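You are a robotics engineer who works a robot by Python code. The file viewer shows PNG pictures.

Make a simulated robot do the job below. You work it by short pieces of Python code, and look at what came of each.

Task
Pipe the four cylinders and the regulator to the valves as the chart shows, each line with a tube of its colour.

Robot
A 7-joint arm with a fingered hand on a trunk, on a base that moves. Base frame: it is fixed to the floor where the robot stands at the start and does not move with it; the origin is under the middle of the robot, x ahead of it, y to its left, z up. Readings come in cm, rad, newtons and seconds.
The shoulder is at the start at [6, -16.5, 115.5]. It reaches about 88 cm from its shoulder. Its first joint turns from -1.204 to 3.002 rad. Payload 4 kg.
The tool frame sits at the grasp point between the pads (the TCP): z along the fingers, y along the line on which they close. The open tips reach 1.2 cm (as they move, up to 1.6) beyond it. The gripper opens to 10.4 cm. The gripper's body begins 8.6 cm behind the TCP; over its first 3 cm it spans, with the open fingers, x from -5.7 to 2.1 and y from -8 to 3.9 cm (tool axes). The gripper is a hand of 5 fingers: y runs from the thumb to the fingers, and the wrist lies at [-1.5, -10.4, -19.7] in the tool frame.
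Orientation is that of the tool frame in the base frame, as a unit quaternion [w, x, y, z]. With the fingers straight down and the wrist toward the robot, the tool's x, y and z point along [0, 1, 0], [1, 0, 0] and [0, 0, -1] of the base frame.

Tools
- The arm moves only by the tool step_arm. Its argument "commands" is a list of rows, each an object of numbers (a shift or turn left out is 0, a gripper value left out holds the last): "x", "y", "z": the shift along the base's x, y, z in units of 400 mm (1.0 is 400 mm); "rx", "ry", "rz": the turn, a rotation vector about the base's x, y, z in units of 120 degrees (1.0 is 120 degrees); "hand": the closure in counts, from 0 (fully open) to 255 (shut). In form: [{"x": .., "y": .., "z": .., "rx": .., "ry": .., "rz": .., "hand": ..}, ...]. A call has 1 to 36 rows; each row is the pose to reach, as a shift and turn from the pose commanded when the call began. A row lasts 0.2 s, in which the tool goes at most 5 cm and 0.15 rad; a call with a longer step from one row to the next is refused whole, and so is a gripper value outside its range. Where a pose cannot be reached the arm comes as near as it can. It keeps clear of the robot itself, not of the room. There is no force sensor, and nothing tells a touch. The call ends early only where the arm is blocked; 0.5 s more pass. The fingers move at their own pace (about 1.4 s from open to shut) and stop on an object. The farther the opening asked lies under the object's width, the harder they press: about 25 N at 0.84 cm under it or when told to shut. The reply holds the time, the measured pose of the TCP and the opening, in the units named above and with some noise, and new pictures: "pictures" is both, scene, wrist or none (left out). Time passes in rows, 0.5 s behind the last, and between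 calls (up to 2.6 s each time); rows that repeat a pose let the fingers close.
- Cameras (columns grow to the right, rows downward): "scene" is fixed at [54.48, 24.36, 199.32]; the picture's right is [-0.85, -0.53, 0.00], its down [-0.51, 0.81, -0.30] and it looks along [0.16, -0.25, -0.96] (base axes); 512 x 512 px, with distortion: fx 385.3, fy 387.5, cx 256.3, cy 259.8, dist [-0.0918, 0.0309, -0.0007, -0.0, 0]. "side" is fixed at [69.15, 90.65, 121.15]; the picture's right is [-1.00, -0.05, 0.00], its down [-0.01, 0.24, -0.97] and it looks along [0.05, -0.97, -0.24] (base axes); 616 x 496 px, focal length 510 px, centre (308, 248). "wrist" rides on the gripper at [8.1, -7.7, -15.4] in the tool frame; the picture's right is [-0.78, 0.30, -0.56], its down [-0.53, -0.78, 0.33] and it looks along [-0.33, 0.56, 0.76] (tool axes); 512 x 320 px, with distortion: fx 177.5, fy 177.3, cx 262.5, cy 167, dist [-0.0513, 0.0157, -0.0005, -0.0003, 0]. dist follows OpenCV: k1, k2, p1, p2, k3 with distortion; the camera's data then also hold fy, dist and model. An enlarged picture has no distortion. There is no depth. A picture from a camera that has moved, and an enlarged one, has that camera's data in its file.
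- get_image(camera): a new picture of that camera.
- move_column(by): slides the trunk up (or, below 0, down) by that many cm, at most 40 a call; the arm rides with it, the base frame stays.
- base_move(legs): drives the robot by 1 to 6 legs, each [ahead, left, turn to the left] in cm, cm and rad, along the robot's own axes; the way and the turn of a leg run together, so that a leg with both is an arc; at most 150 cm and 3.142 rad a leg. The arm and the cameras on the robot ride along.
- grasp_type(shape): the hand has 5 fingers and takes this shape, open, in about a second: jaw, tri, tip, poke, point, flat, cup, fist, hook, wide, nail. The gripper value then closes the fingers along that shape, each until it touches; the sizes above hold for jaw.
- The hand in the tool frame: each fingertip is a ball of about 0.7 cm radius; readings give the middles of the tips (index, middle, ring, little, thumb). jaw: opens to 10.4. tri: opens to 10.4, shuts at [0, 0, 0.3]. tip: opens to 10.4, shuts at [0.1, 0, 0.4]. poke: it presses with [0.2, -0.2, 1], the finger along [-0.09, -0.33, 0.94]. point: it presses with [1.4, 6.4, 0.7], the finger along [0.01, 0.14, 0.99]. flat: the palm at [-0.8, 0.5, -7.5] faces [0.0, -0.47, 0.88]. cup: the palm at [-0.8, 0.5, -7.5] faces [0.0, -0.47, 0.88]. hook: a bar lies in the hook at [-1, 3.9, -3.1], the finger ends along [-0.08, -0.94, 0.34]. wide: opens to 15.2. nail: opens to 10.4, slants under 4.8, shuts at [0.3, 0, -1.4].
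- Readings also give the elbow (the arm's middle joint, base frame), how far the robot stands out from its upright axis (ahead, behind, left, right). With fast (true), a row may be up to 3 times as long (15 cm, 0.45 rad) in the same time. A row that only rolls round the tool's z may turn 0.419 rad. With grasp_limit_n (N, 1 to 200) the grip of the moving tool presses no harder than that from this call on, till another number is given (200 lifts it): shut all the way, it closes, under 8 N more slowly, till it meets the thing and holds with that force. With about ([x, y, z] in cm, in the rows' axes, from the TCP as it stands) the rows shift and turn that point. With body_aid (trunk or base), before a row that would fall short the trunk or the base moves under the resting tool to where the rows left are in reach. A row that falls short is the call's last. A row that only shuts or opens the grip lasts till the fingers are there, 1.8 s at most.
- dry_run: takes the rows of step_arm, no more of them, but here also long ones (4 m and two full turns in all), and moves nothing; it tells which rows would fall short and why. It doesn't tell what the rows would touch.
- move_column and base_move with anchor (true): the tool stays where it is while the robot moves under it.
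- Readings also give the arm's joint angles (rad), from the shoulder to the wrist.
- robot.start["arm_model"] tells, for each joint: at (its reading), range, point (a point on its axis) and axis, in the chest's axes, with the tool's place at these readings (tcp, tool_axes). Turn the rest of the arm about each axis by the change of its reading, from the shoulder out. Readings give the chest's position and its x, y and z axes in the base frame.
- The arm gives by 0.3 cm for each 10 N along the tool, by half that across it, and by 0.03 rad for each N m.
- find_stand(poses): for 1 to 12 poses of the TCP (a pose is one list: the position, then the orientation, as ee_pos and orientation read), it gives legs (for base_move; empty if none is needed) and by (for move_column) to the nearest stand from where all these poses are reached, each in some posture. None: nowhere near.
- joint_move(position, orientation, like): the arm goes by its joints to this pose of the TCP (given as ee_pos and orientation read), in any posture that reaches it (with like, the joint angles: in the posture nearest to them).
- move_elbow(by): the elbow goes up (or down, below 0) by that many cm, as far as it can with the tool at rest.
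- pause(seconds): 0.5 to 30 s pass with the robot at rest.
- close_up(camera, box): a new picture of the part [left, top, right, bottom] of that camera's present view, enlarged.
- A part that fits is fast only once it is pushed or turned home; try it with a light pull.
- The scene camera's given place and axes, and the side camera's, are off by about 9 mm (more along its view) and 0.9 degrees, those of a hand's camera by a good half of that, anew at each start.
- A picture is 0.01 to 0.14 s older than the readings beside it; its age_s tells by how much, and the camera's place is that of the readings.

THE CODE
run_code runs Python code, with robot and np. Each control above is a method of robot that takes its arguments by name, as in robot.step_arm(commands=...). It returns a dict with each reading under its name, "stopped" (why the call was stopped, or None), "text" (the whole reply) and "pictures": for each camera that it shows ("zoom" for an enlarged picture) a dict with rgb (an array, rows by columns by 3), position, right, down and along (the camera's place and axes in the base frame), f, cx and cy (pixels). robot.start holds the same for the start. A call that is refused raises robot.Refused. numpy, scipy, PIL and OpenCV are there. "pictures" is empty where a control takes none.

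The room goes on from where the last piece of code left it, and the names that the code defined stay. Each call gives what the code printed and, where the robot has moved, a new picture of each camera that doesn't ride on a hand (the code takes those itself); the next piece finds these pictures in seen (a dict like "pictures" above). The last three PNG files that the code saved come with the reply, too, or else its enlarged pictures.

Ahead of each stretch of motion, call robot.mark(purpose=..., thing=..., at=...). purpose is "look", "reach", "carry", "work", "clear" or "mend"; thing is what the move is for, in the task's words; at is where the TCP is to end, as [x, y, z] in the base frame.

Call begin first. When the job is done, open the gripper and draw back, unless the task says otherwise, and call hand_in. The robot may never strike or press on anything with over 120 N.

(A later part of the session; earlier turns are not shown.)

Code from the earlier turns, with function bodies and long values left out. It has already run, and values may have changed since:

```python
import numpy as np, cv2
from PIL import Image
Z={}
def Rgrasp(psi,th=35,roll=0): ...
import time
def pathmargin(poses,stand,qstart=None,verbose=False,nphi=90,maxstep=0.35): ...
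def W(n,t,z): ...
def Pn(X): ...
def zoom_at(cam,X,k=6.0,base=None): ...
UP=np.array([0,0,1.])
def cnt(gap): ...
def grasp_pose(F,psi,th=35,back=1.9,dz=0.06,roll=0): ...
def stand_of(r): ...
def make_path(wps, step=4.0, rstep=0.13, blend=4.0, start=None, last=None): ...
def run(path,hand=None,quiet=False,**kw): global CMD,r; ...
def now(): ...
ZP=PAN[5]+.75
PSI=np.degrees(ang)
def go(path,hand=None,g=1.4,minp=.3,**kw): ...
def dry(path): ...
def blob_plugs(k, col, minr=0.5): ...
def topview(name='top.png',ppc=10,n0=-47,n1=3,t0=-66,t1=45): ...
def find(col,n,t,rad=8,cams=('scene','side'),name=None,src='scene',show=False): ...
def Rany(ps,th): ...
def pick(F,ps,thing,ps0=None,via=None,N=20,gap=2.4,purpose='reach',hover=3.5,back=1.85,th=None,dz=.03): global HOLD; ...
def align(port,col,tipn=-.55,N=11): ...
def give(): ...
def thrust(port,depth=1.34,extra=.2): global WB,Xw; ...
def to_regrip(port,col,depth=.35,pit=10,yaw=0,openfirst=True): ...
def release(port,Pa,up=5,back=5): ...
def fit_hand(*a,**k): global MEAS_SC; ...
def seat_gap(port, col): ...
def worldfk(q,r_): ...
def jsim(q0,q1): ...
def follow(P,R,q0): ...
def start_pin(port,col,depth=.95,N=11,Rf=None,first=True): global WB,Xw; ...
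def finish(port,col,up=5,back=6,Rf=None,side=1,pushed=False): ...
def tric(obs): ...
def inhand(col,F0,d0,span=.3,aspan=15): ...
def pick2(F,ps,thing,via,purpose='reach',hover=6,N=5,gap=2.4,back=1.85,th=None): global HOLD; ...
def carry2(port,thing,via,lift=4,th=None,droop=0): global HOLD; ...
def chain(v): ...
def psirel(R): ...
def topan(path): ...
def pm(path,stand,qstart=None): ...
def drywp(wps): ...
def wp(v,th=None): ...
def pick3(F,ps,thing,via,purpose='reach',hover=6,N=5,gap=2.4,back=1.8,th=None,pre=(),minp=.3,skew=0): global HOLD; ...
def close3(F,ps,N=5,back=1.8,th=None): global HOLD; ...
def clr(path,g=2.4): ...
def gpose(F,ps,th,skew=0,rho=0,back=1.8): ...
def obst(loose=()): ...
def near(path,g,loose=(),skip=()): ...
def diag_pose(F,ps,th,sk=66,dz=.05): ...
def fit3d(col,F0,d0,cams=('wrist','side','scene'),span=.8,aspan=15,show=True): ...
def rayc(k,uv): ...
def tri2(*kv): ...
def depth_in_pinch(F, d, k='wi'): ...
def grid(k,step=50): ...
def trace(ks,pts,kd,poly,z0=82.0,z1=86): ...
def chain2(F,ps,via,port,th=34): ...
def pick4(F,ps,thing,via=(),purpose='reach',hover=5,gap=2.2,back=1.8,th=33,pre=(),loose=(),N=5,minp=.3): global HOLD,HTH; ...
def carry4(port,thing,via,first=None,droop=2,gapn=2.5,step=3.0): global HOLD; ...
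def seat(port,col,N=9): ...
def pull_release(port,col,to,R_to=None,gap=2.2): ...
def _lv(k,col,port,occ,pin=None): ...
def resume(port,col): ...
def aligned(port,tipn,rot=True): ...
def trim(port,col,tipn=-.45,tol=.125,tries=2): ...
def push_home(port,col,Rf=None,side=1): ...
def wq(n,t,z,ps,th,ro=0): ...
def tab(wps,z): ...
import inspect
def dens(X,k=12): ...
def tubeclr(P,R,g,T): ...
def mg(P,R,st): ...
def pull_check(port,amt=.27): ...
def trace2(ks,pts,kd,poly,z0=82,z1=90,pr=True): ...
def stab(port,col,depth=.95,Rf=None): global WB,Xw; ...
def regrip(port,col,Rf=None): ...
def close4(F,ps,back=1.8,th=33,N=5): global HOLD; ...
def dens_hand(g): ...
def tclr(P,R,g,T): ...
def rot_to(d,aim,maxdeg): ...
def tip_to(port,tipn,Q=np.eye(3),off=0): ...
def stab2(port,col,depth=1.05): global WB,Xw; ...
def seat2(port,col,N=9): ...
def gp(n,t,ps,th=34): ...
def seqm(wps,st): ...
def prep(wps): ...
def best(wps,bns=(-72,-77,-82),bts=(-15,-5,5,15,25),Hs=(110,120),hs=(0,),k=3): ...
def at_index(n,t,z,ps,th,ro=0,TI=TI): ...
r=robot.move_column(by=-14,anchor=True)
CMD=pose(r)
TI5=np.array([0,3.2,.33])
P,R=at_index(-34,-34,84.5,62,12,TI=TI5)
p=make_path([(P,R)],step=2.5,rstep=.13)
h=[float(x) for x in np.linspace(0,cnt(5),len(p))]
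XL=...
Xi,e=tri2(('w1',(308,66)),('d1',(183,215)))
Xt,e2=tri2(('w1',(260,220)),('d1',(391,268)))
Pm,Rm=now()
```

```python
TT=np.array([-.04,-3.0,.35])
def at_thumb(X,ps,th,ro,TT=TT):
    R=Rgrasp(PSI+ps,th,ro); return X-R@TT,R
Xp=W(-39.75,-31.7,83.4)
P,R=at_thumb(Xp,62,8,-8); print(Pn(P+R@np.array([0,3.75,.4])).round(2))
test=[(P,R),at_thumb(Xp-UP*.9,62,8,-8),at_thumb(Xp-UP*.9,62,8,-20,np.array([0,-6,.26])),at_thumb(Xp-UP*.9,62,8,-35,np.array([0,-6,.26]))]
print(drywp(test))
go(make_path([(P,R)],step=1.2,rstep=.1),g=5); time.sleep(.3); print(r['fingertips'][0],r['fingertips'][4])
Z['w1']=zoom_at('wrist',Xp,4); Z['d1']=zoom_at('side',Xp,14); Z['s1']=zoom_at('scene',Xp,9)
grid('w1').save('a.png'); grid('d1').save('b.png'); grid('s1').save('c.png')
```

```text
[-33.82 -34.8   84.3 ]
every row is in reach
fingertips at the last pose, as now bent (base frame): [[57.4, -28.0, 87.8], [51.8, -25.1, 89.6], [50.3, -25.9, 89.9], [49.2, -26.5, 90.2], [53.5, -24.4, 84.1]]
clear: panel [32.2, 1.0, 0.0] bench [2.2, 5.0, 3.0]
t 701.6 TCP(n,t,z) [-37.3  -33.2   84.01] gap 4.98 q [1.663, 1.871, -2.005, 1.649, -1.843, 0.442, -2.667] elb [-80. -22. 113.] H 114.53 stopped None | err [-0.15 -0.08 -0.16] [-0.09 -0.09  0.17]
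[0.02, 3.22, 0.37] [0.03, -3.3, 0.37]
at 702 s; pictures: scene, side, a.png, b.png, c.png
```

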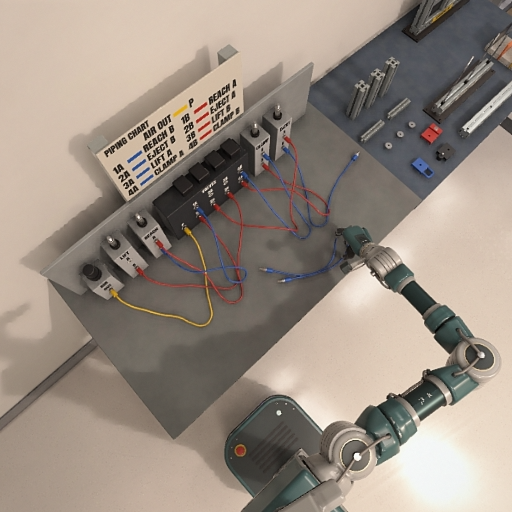

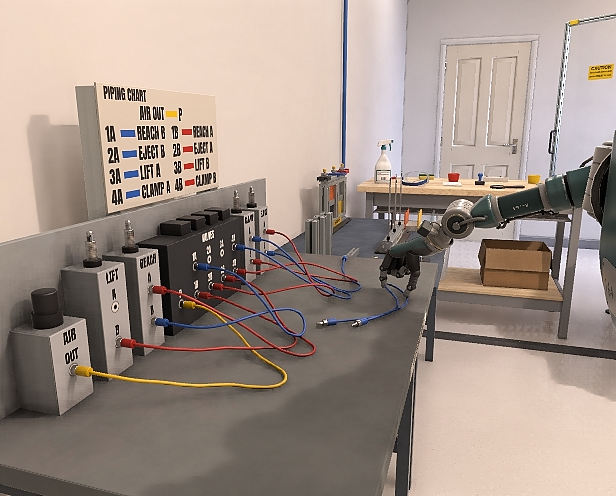

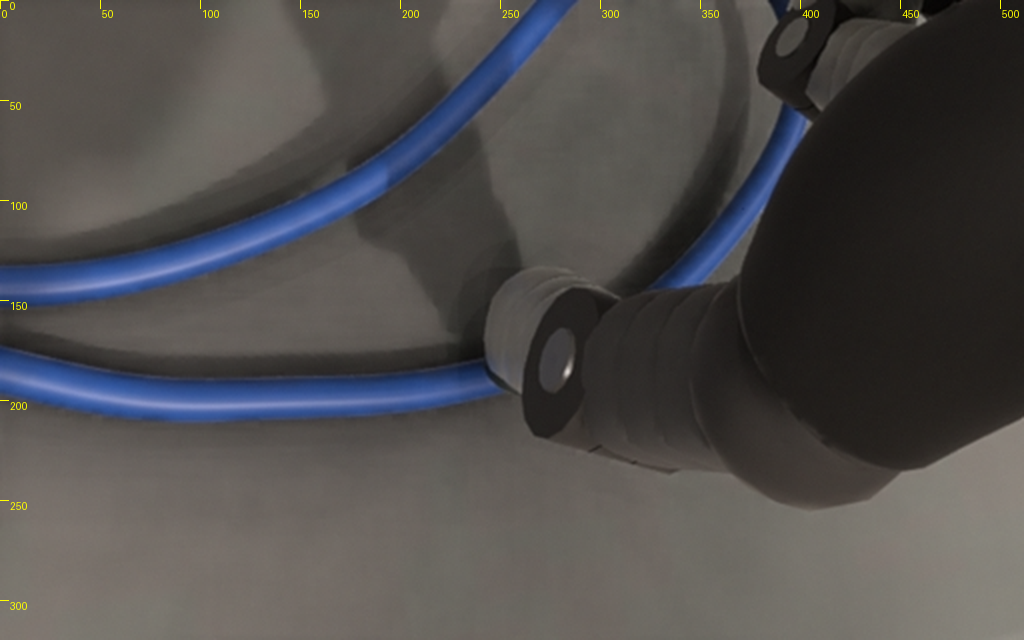

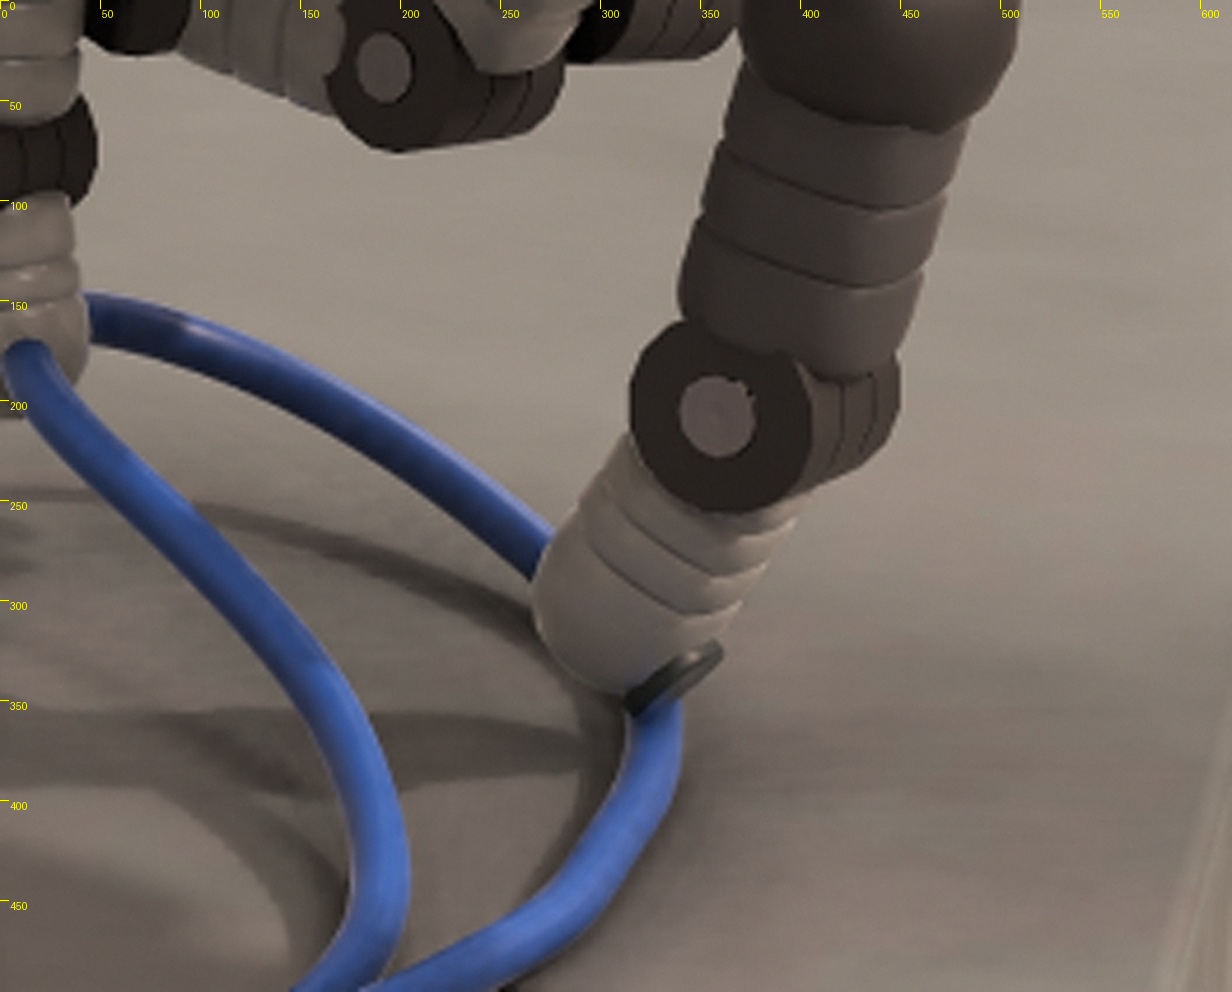

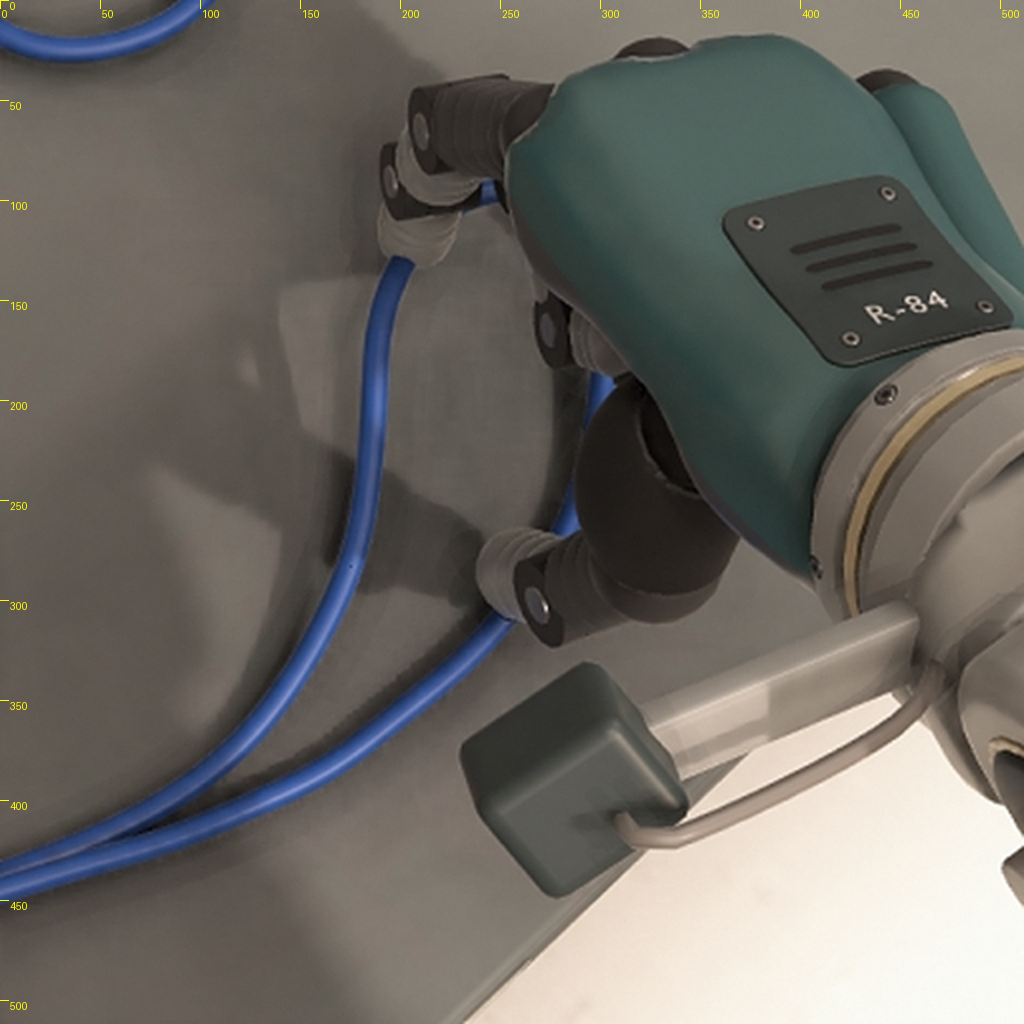

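```python
TT=np.array([.03,-3.3,.37]); X0=CMD[0]+CMD[1]@TT; print(Pn(X0).round(2)); Xp=X0.copy(); Xp[2]=82.3
rows=[at_thumb(X0*.4+Xp*.6,62,8,-8,TT),at_thumb(Xp,62,8,-8,TT),at_thumb(Xp,62,8,-8,TT)]; hs=[cnt(5)]*3
for s in np.linspace(0,1,8)[1:]:
    g=5+5.4*s; rows.append(at_thumb(Xp,62,8,-8-14*s,np.array([.02,-3.3-2.68*s,.37-.11*s]))); hs.append(cnt(g))
rows.append(rows[-1]); hs.append(0)
print(dry(rows)[:30]); run(rows,hs,grasp_limit_n=200); time.sleep(.2); print(r['fingertips'][0],r['fingertips'][4])
Z['w1']=zoom_at('wrist',CMD[0],2); Z['d1']=zoom_at('side',CMD[0],7)
Image.fromarray(Z['w1']['rgb']).resize((1024,640),Image.LANCZOS).save('a.png'); Image.fromarray(Z['d1']['rgb']).resize((1232,992),Image.LANCZOS).save('b.png')
```

```text
[-39.98 -31.5   83.35]
every row is in reach
fingerti
t 704.3 TCP(n,t,z) [-35.02 -34.19  85.18] gap 10.1 q [1.92, 1.927, -2.244, 1.655, -2.274, 0.25, -2.379] elb [-81. -22. 110.] H 114.92 stopped None | err [ 0.14 -0.13  0.4 ] [0.54 0.24 0.28]
[0.01, 5.63, 0.38] [0.45, -6.48, -0.14]
at 704 s; pictures: scene, side, a.png, b.png
```

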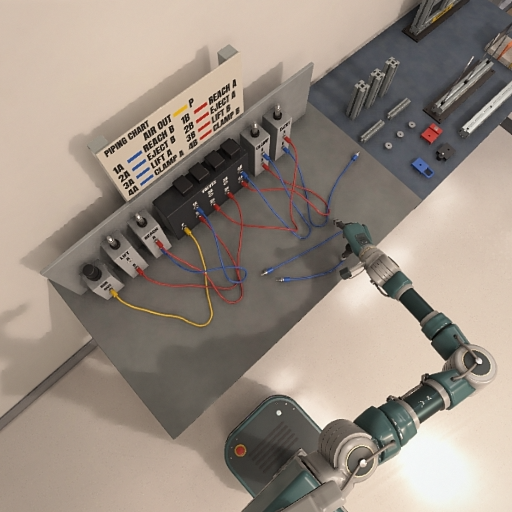

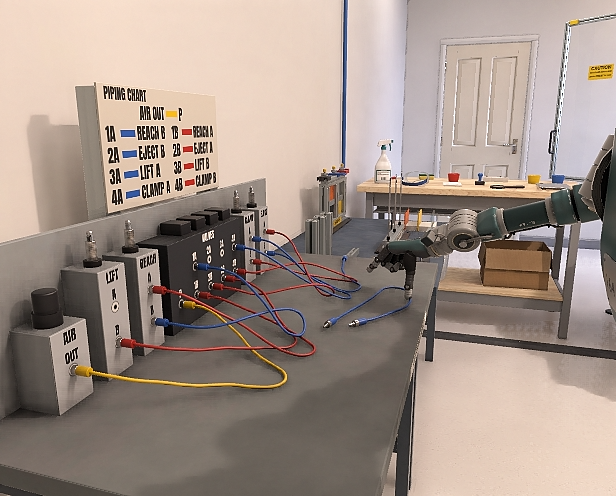

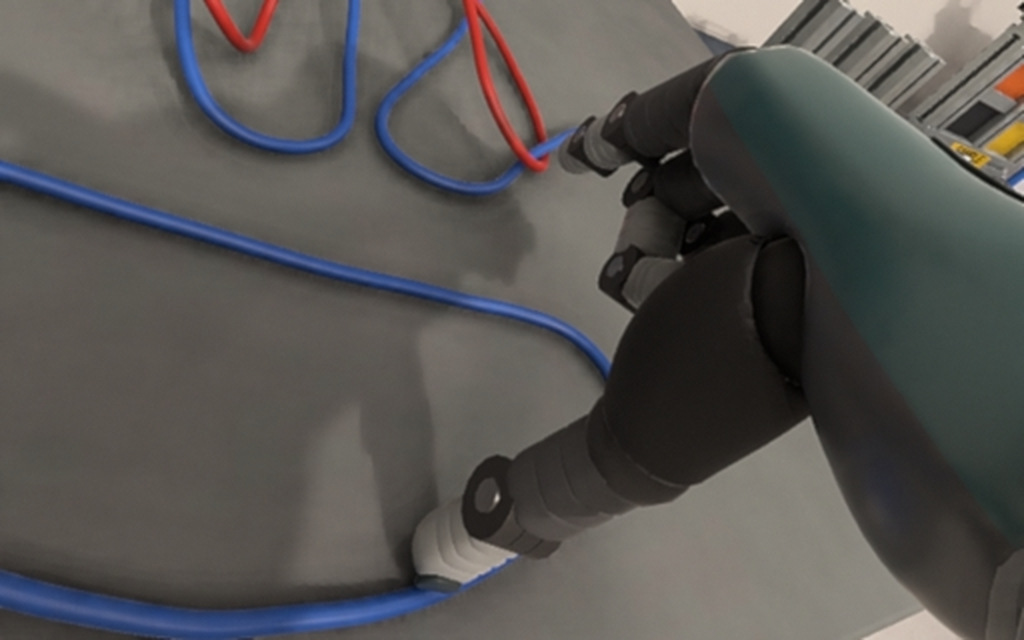

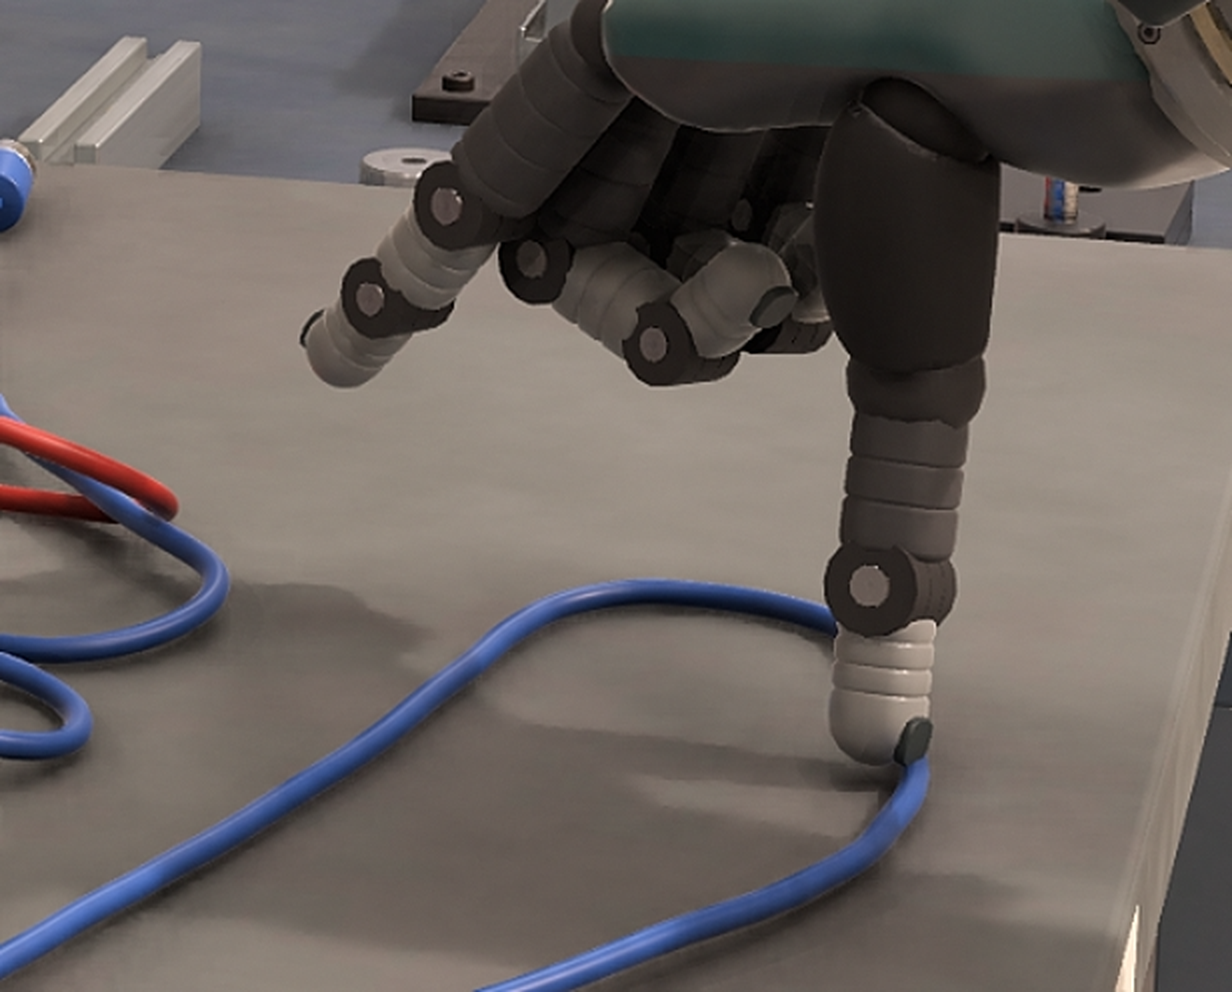

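```python
COLOR='b'
robot.mark(purpose='reach',thing='blue plug for 3A',at=W(-27,-11,83).round(1).tolist())
p=make_path([(CMD[0]+UP*4,CMD[1]),wq(-32,-24,92,62,20,-6)],step=3,rstep=.13,blend=2.5); print(dry(p)[:20])
go(p,[0]*2+[cnt(2.3)]*(len(p)-2),6); time.sleep(.2); topview()
Z['sF']=zoom_at('scene',W(-29,-11,ZP),6); print([(Pn(F).round(1),round(ps-PSI),round(s_,2)) for F,ps,s_ in blob_plugs('sF','b')])
```

```text
every row is in reac
clear: panel [26.9, 1.0, 6.0] bench [2.6, 5.0, 0.0]
t 706.2 TCP(n,t,z) [-32.   -24.17  92.01] gap 2.56 q [1.724, 1.833, -1.857, 1.808, -1.77, 0.632, -2.494] elb [-79. -23. 113.] H 114.84 stopped None | err [-0.05 -0.17  0.01] [-0.22  0.12 -0.3 ]
[(array([-26.9,  -9.5,  82.6]), 73, np.float64(0.43)), (array([-32.1, -11.4,  82.6]), 55, np.float64(0.44))]
at 706 s; pictures: scene, side, top.png
```

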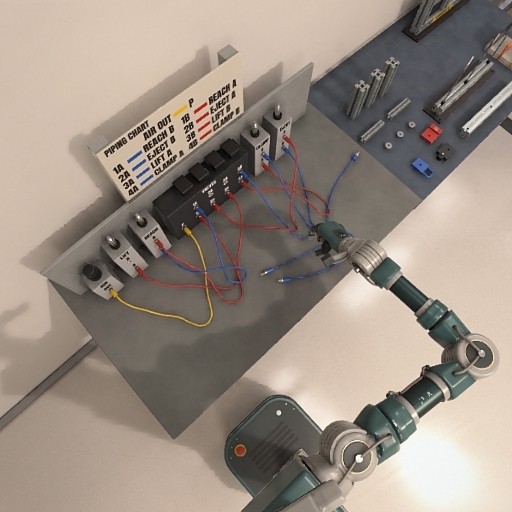

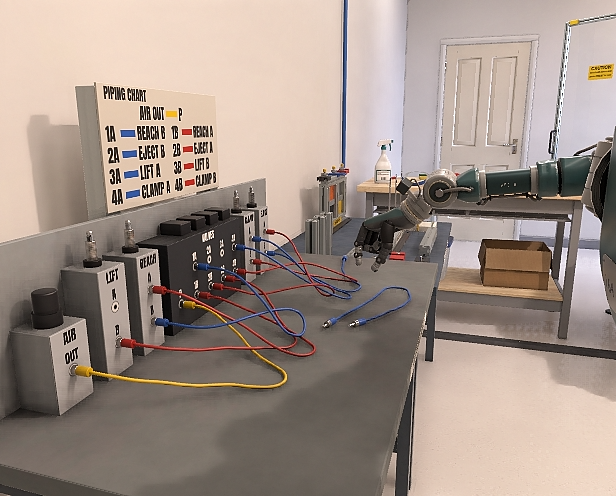

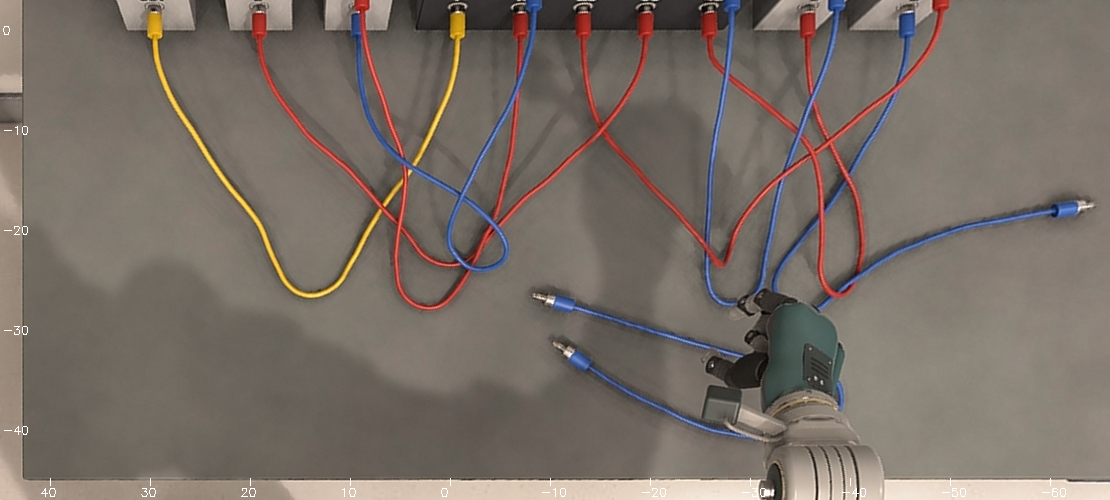

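```python
F1,ps1=find('b',-26.9,-9.5,2.5,name='B31'); F2,ps2=find('b',-32.1,-11.4,2.5,name='B32')
th=36; Pg,Rg=grasp_pose(F1,ps1,th,back=1.75,dz=.05)
p1=make_path([(Pg+UP*5,Rg),(Pg,Rg)],step=4,rstep=.14)
p2=make_path([(Pg+UP*4,Rg),wq(-18,-13,91,45,th),wq(-10.5,-14,95.5,20,th),wq(-7.3,-17.5,94,2,32),wq(-4.5,-18,94,0,31),wq(-2,-18,94,0,38)],start=(Pg,Rg),step=4.5,rstep=.14)
print(len(p1),len(p2)); print(drywp((p1+p2)[:36])); res=pathmargin(topan(p1+p2),stand_of(r),None); print([(m,q[0].round(1).tolist(),q[len(p1)-1].round(1).tolist(),q[-1].round(1).tolist()) for m,q in res])
```

```text
found [([-26.9, -9.5], 73, np.float64(0.44))]
B31 [-26.89  -9.48  82.64] psi 73.5 score 0.43
found [([-32.1, -11.4], 55, np.float64(0.44))]
B32 [-32.03 -11.38  82.64] psi 54.6 score 0.4
7 13
every row is in reach
fingertips at the last pose, as now bent (base frame): [[91.4, -21.1, 93.6], [88.4, -18.0, 97.1], [86.6, -17.2, 96.8], [85.4, -16.8, 96.6], [92.4, -17.3, 93.7]]
[(np.float64(0.22), [-0.7, 1.2, 0.8, 1.8, -1.8, 0.8, -2.6], [-0.3, 1.2, 0.1, 1.7, -1.6, 0.6, -2.8], [1.3, 0.8, -1.3, 1.0, -2.6, 1.2, -1.0]), (np.float64(0.71), [-0.3, 1.0, 0.7, 1.8, 1.2, -1.1, 0.4], [-0.2, 1.1, 0.2, 1.7, 1.5, -0.8, 0.4], [1.5, 0.8, -1.6, 1.0, 0.7, -1.1, 2.3])]
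at 706 s; pictures: scene, side, 1895_zoom.png, 1896_zoom.png, 1897_zoom.png
```

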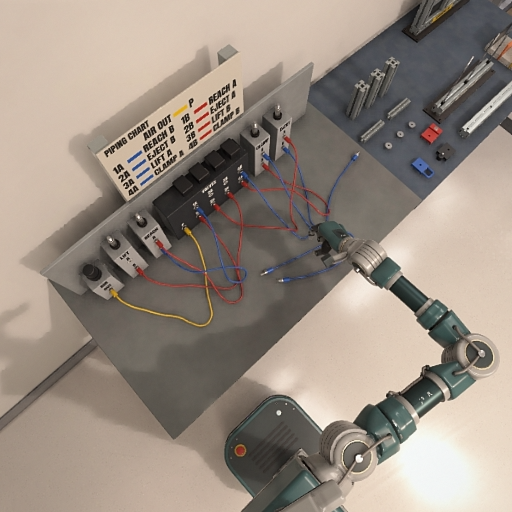

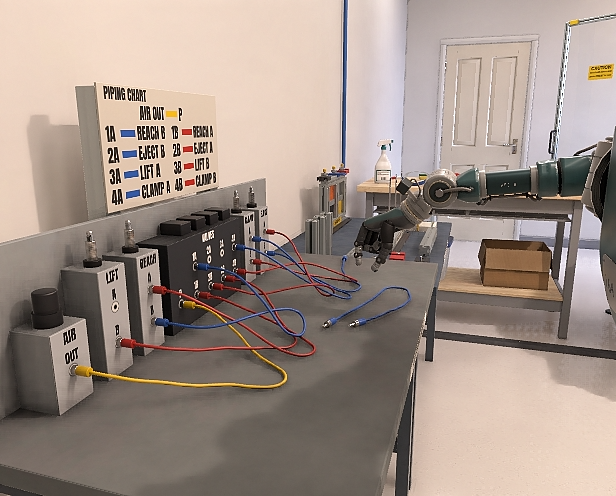

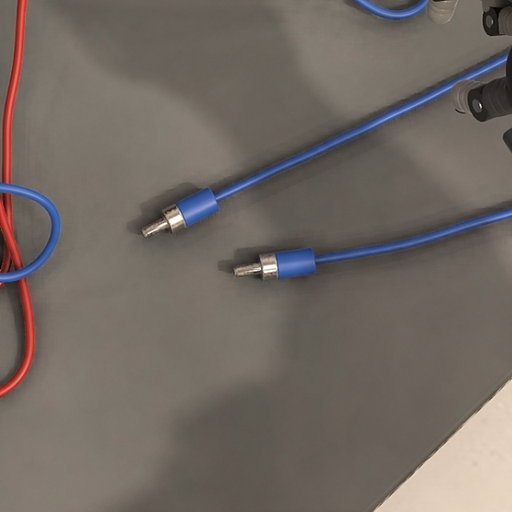

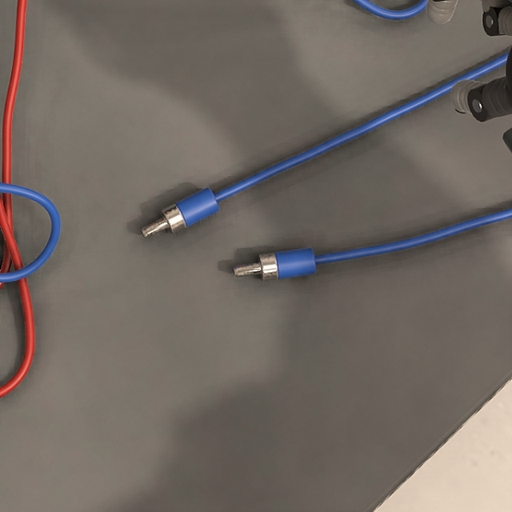

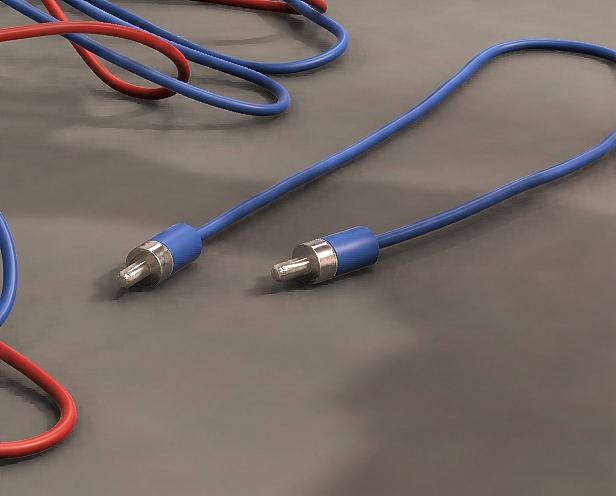

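```python
good=pick4(F1,ps1,'blue plug for 3A',th=36,back=1.75,gap=2.3,loose=[('B32',(F2,ps2))])
if good:
    carry4('3A','blue plug to 3A',via=[(-18,-13,91,44),(-10.5,-14.5,95.5,19)],droop=5,step=3.2)
    ok=seat2('3A','b'); print(ok)
```

```text
near: {'B32': (0.5, 5, 8)}
clear: panel [23.5, 2.0, 5.0] bench [1.0, 1.0, 8.0]
t 708.5 TCP(n,t,z) [-27.37 -11.6   83.09] gap 2.37 q [1.567, 1.553, -2.058, 1.705, -1.065, 0.267, -2.958] elb [-69. -23. 114.] H 114.53 stopped None | err [ 0.05 -0.19  0.19] [-0.05 -0.15 -0.29]
at grip: along 0.05 left 0.04 yaw 2.3 score 0.38
closed [0.13, 1.42, 0.37] [0.18, -1.57, 0.37] z err 0.21
at 709 s; pictures: scene, side, l.png
```

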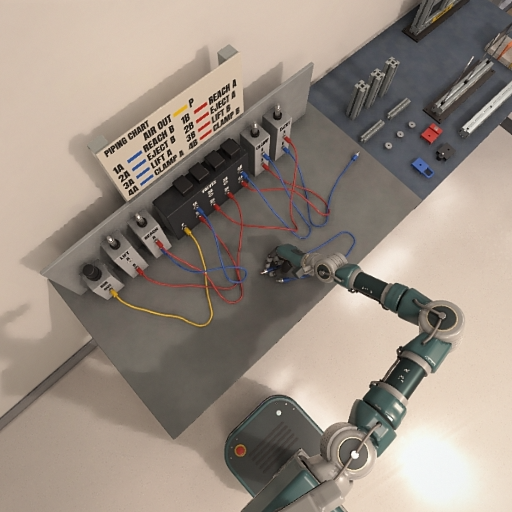

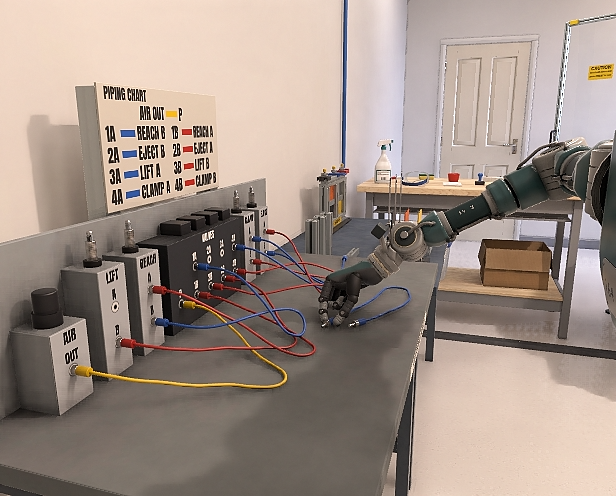

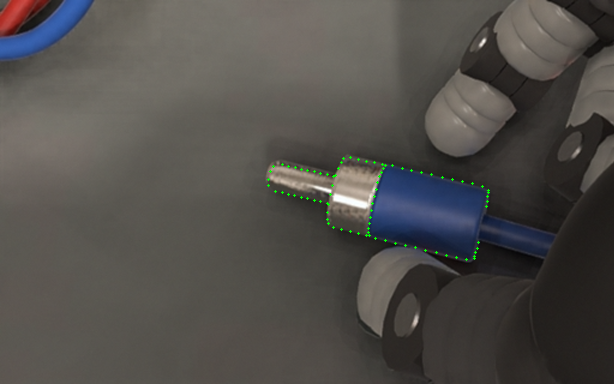

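```python
a=np.array(Image.fromarray(zoom_at('wrist',CMD[0],5)['rgb']).resize((616,385)))
run([CMD],255,grasp_limit_n=7,quiet=True); print(r['fingertips'][0],r['fingertips'][4],r['finger_gap'])
b=np.array(Image.fromarray(zoom_at('wrist',CMD[0],5)['rgb']).resize((616,385)))
Image.fromarray(np.vstack([a,b,zoom_at('side',CMD[0]+UP*.8,14)['rgb']])).save('a.png')
```

```text
[0.08, 1.06, 0.34] [0.21, -1.27, 0.27] 0.92
at 710 s; pictures: scene, side, a.png
```

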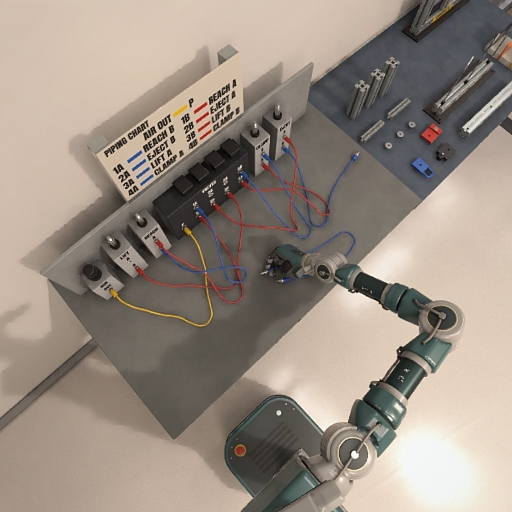

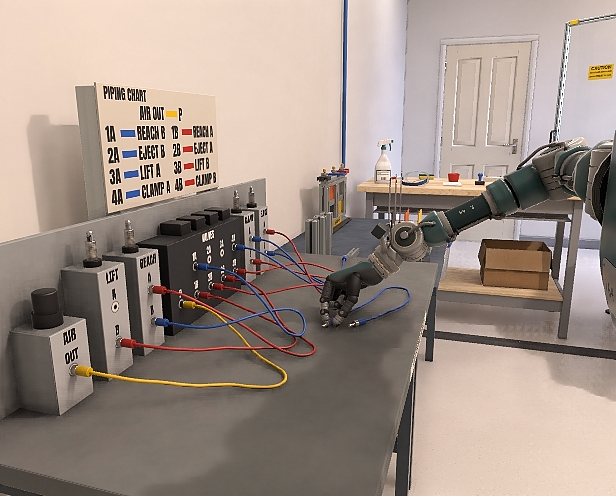

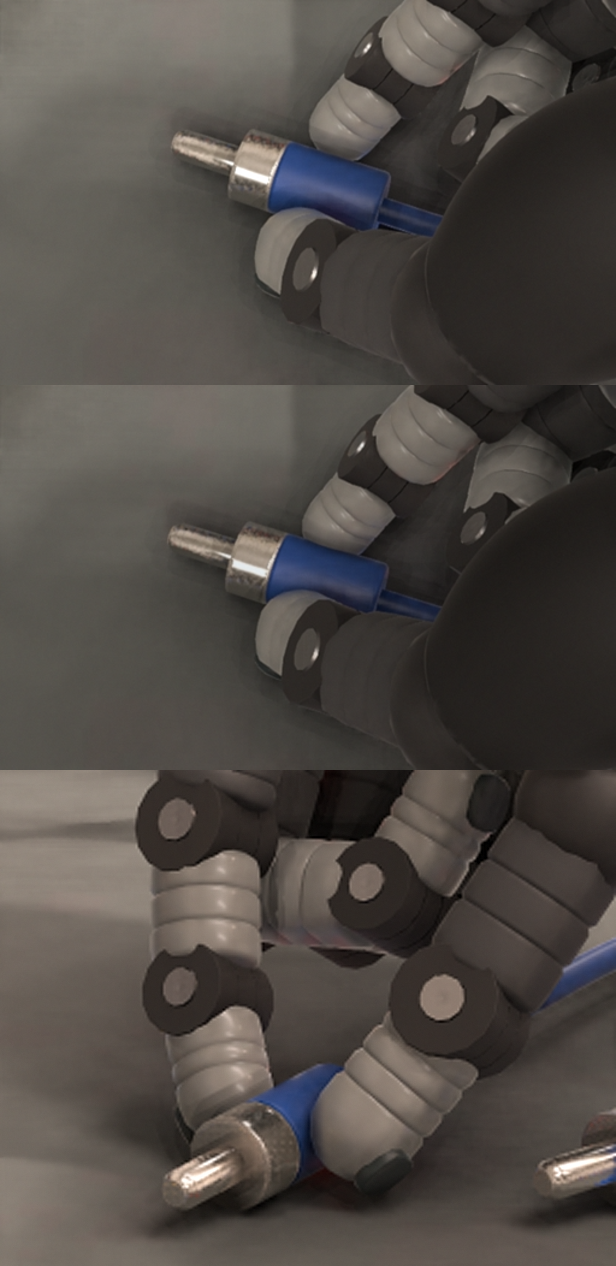

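```python
src=inspect.getsource(carry4).replace("go(path); time","go(path,grasp_limit_n=5); time"); CARRY_SRC=src; exec(src)
carry4('3A','blue plug to 3A',via=[(-18,-13,91,44),(-10.5,-14.5,95.5,19)],droop=5,step=3.2)
ok=seat2('3A','b'); print(ok)
```

```text
near: {}
clear: panel [3.3, 18.0, 14.0] bench [2.3, 1.0, 0.0]
t 713.8 TCP(n,t,z) [ -4.37 -18.27  93.86] gap 0.81 q [1.613, 0.831, -1.794, 1.082, -2.279, 1.201, -0.918] elb [-47. -13. 115.] H 114.41 stopped None | err [ 0.09 -0.15 -0.08] [ 0.02 -0.02 -0.08]
tips [0.09, 1.25, 0.4] [0.16, -1.13, 0.3]
3A tip [-1.04 -0.25 -0.05] yaw -1.8 pitch 2.9 | pinch back 1.71 up 0.22 | match [0.82, 0.86] [-0.05  0.13 -0.07] fit [0.531 0.531 0.531]
3A tip [-0.54 -0.15 -0.11] yaw -0.9 pitch 2.4 | pinch back 1.67 up 0.19 | match [0.77, 0.91] [-0.24 -0.02 -0.02] fit [0.498 0.497 0.487]
714.6
3A tip [-0.44  0.03 -0.16] yaw -0.7 pitch 0.6 | pinch back 1.68 up 0.30 | match [0.78, 0.87] [-0.1   0.17 -0.1 ] fit [0.454 0.454 0.449]
715.2
3A tip [ 0.36  0.01 -0.01] yaw -3.6 pitch 5.1 | pinch back 1.26 up 0.39 | match [0.83, 0.68] [-0.18  0.05 -0.04] fit [0.284 0.284 0.284]
in pinch [0.13, 1.0, 0.35] [0.13, -1.09, 0.34] 716.5
3A tip [0.34 0.05 0.02] yaw -1.2 pitch 9.8 | pinch back 2.09 up -0.06 | match [0.74, 0.61] [-0.03  0.12 -0.08] fit [0.535 0.535 0.535]
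True
at 719 s; pictures: scene, side, m.png, a.png
```

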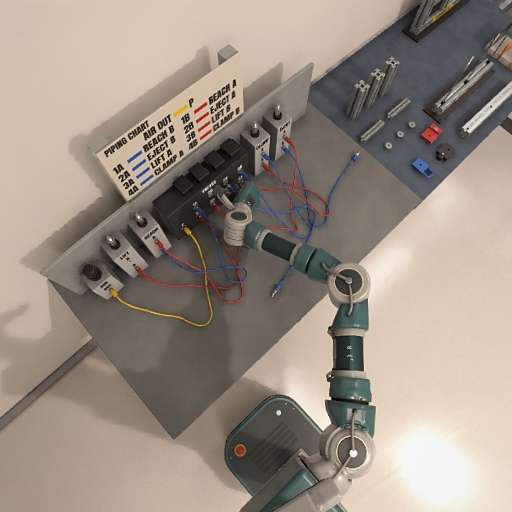

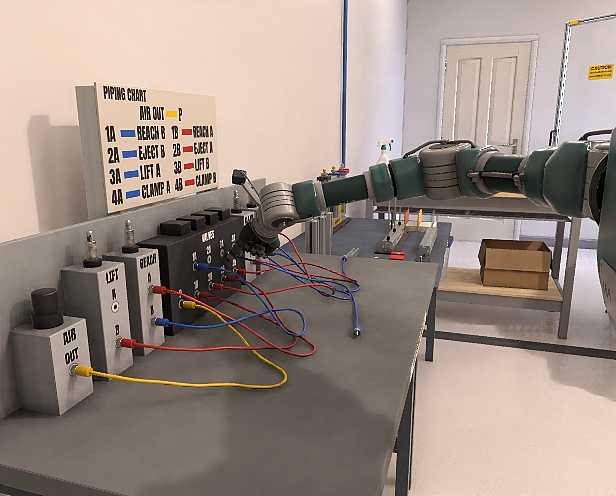

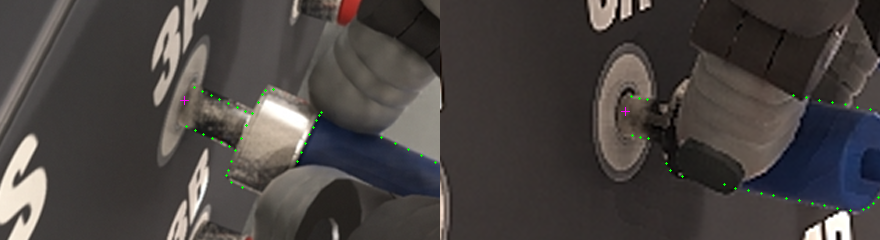

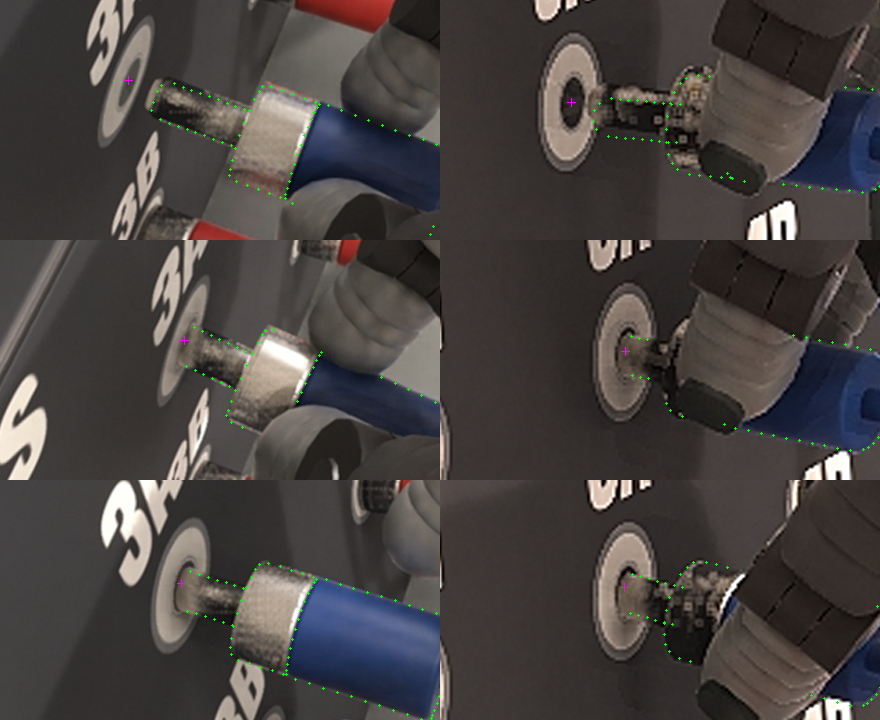

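```python
im=push_home('3A','b'); print(seat_gap('3A','b')); Image.fromarray(im).save('a.png')
```

```text
lead [0.96 0.66 0.22] [0.07, 1.16, 0.42] [-0.62, -1.01, 0.03] err [-0.89 -0.87 -0.28]
3A stand-off 0.51 (edge 0.44)
(np.float64(0.5099999999999997), np.float64(0.4420943356922142))
at 722 s; pictures: scene, side, a.png
```

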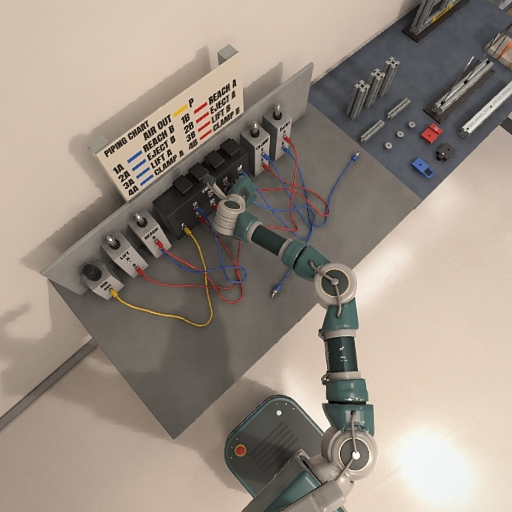

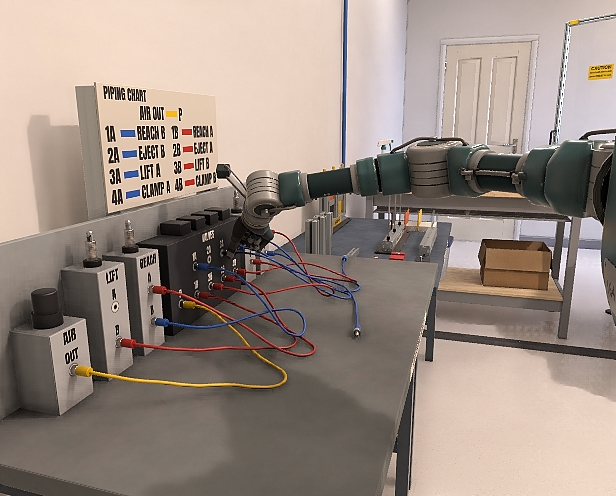

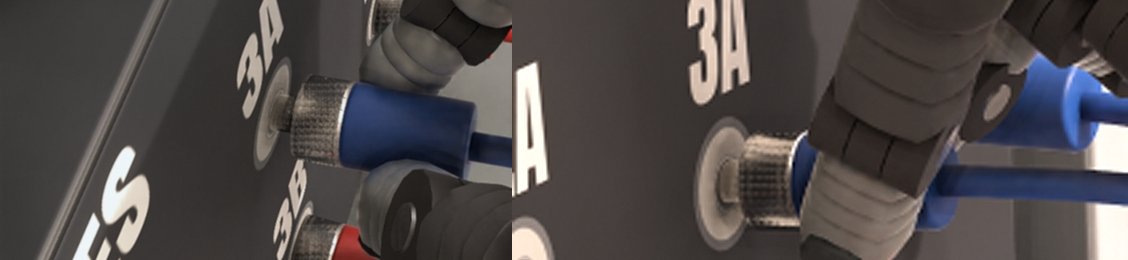

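```python
import inspect
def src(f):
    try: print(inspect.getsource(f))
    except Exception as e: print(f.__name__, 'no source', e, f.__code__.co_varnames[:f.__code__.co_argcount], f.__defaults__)
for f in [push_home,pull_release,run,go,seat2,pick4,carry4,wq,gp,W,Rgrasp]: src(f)
```

```text
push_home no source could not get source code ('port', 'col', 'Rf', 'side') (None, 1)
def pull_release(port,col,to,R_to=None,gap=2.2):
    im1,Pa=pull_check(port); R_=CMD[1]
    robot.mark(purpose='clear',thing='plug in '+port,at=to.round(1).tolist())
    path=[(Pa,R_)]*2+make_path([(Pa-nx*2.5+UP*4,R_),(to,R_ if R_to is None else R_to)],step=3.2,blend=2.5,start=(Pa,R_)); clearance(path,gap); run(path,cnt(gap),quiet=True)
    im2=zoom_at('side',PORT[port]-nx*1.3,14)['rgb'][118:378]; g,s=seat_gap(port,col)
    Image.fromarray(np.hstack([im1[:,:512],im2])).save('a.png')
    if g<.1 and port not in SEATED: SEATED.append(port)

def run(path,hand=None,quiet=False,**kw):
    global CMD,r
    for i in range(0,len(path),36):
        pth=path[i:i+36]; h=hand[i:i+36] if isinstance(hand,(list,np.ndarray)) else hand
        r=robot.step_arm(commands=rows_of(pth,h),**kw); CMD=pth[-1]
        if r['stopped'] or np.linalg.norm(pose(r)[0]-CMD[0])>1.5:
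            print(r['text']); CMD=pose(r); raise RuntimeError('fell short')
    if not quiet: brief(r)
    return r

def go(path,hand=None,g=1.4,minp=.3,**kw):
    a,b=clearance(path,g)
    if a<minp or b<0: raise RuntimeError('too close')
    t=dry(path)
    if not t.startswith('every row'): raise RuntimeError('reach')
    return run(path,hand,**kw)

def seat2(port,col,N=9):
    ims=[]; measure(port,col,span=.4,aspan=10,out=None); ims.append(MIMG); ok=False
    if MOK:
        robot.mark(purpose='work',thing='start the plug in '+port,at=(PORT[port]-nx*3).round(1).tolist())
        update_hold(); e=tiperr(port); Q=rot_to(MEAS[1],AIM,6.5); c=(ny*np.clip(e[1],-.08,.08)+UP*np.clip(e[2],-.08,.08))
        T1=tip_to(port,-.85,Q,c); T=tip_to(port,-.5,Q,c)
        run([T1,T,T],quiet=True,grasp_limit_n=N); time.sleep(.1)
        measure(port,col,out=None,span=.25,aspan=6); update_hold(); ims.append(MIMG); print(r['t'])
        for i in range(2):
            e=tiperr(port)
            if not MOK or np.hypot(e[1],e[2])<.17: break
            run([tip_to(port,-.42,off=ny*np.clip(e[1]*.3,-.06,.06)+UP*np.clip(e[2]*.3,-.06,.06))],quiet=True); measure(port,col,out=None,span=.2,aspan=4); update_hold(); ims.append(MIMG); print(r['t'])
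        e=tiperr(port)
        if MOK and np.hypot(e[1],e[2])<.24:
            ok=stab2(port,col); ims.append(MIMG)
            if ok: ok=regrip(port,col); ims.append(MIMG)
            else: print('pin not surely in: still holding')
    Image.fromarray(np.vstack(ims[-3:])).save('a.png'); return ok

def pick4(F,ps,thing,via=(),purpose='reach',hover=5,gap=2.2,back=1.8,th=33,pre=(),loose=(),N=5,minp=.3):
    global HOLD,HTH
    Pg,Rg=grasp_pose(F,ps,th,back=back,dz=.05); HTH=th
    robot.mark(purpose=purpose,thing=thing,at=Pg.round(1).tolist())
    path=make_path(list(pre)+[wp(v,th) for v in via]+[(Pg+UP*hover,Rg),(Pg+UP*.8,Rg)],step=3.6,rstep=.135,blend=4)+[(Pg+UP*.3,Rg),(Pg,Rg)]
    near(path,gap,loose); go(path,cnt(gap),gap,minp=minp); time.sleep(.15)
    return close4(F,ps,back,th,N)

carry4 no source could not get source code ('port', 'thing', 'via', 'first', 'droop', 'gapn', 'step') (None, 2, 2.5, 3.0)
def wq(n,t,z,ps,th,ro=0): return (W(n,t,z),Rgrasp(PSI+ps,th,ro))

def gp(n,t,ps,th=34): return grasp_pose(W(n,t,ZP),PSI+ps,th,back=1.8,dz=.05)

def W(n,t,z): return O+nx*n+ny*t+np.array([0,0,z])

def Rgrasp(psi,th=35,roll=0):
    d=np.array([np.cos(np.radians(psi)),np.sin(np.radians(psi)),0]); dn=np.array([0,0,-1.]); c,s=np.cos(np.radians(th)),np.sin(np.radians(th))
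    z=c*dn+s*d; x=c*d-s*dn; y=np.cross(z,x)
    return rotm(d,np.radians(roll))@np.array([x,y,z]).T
at 722 s; pictures: none, as the robot has not moved
```

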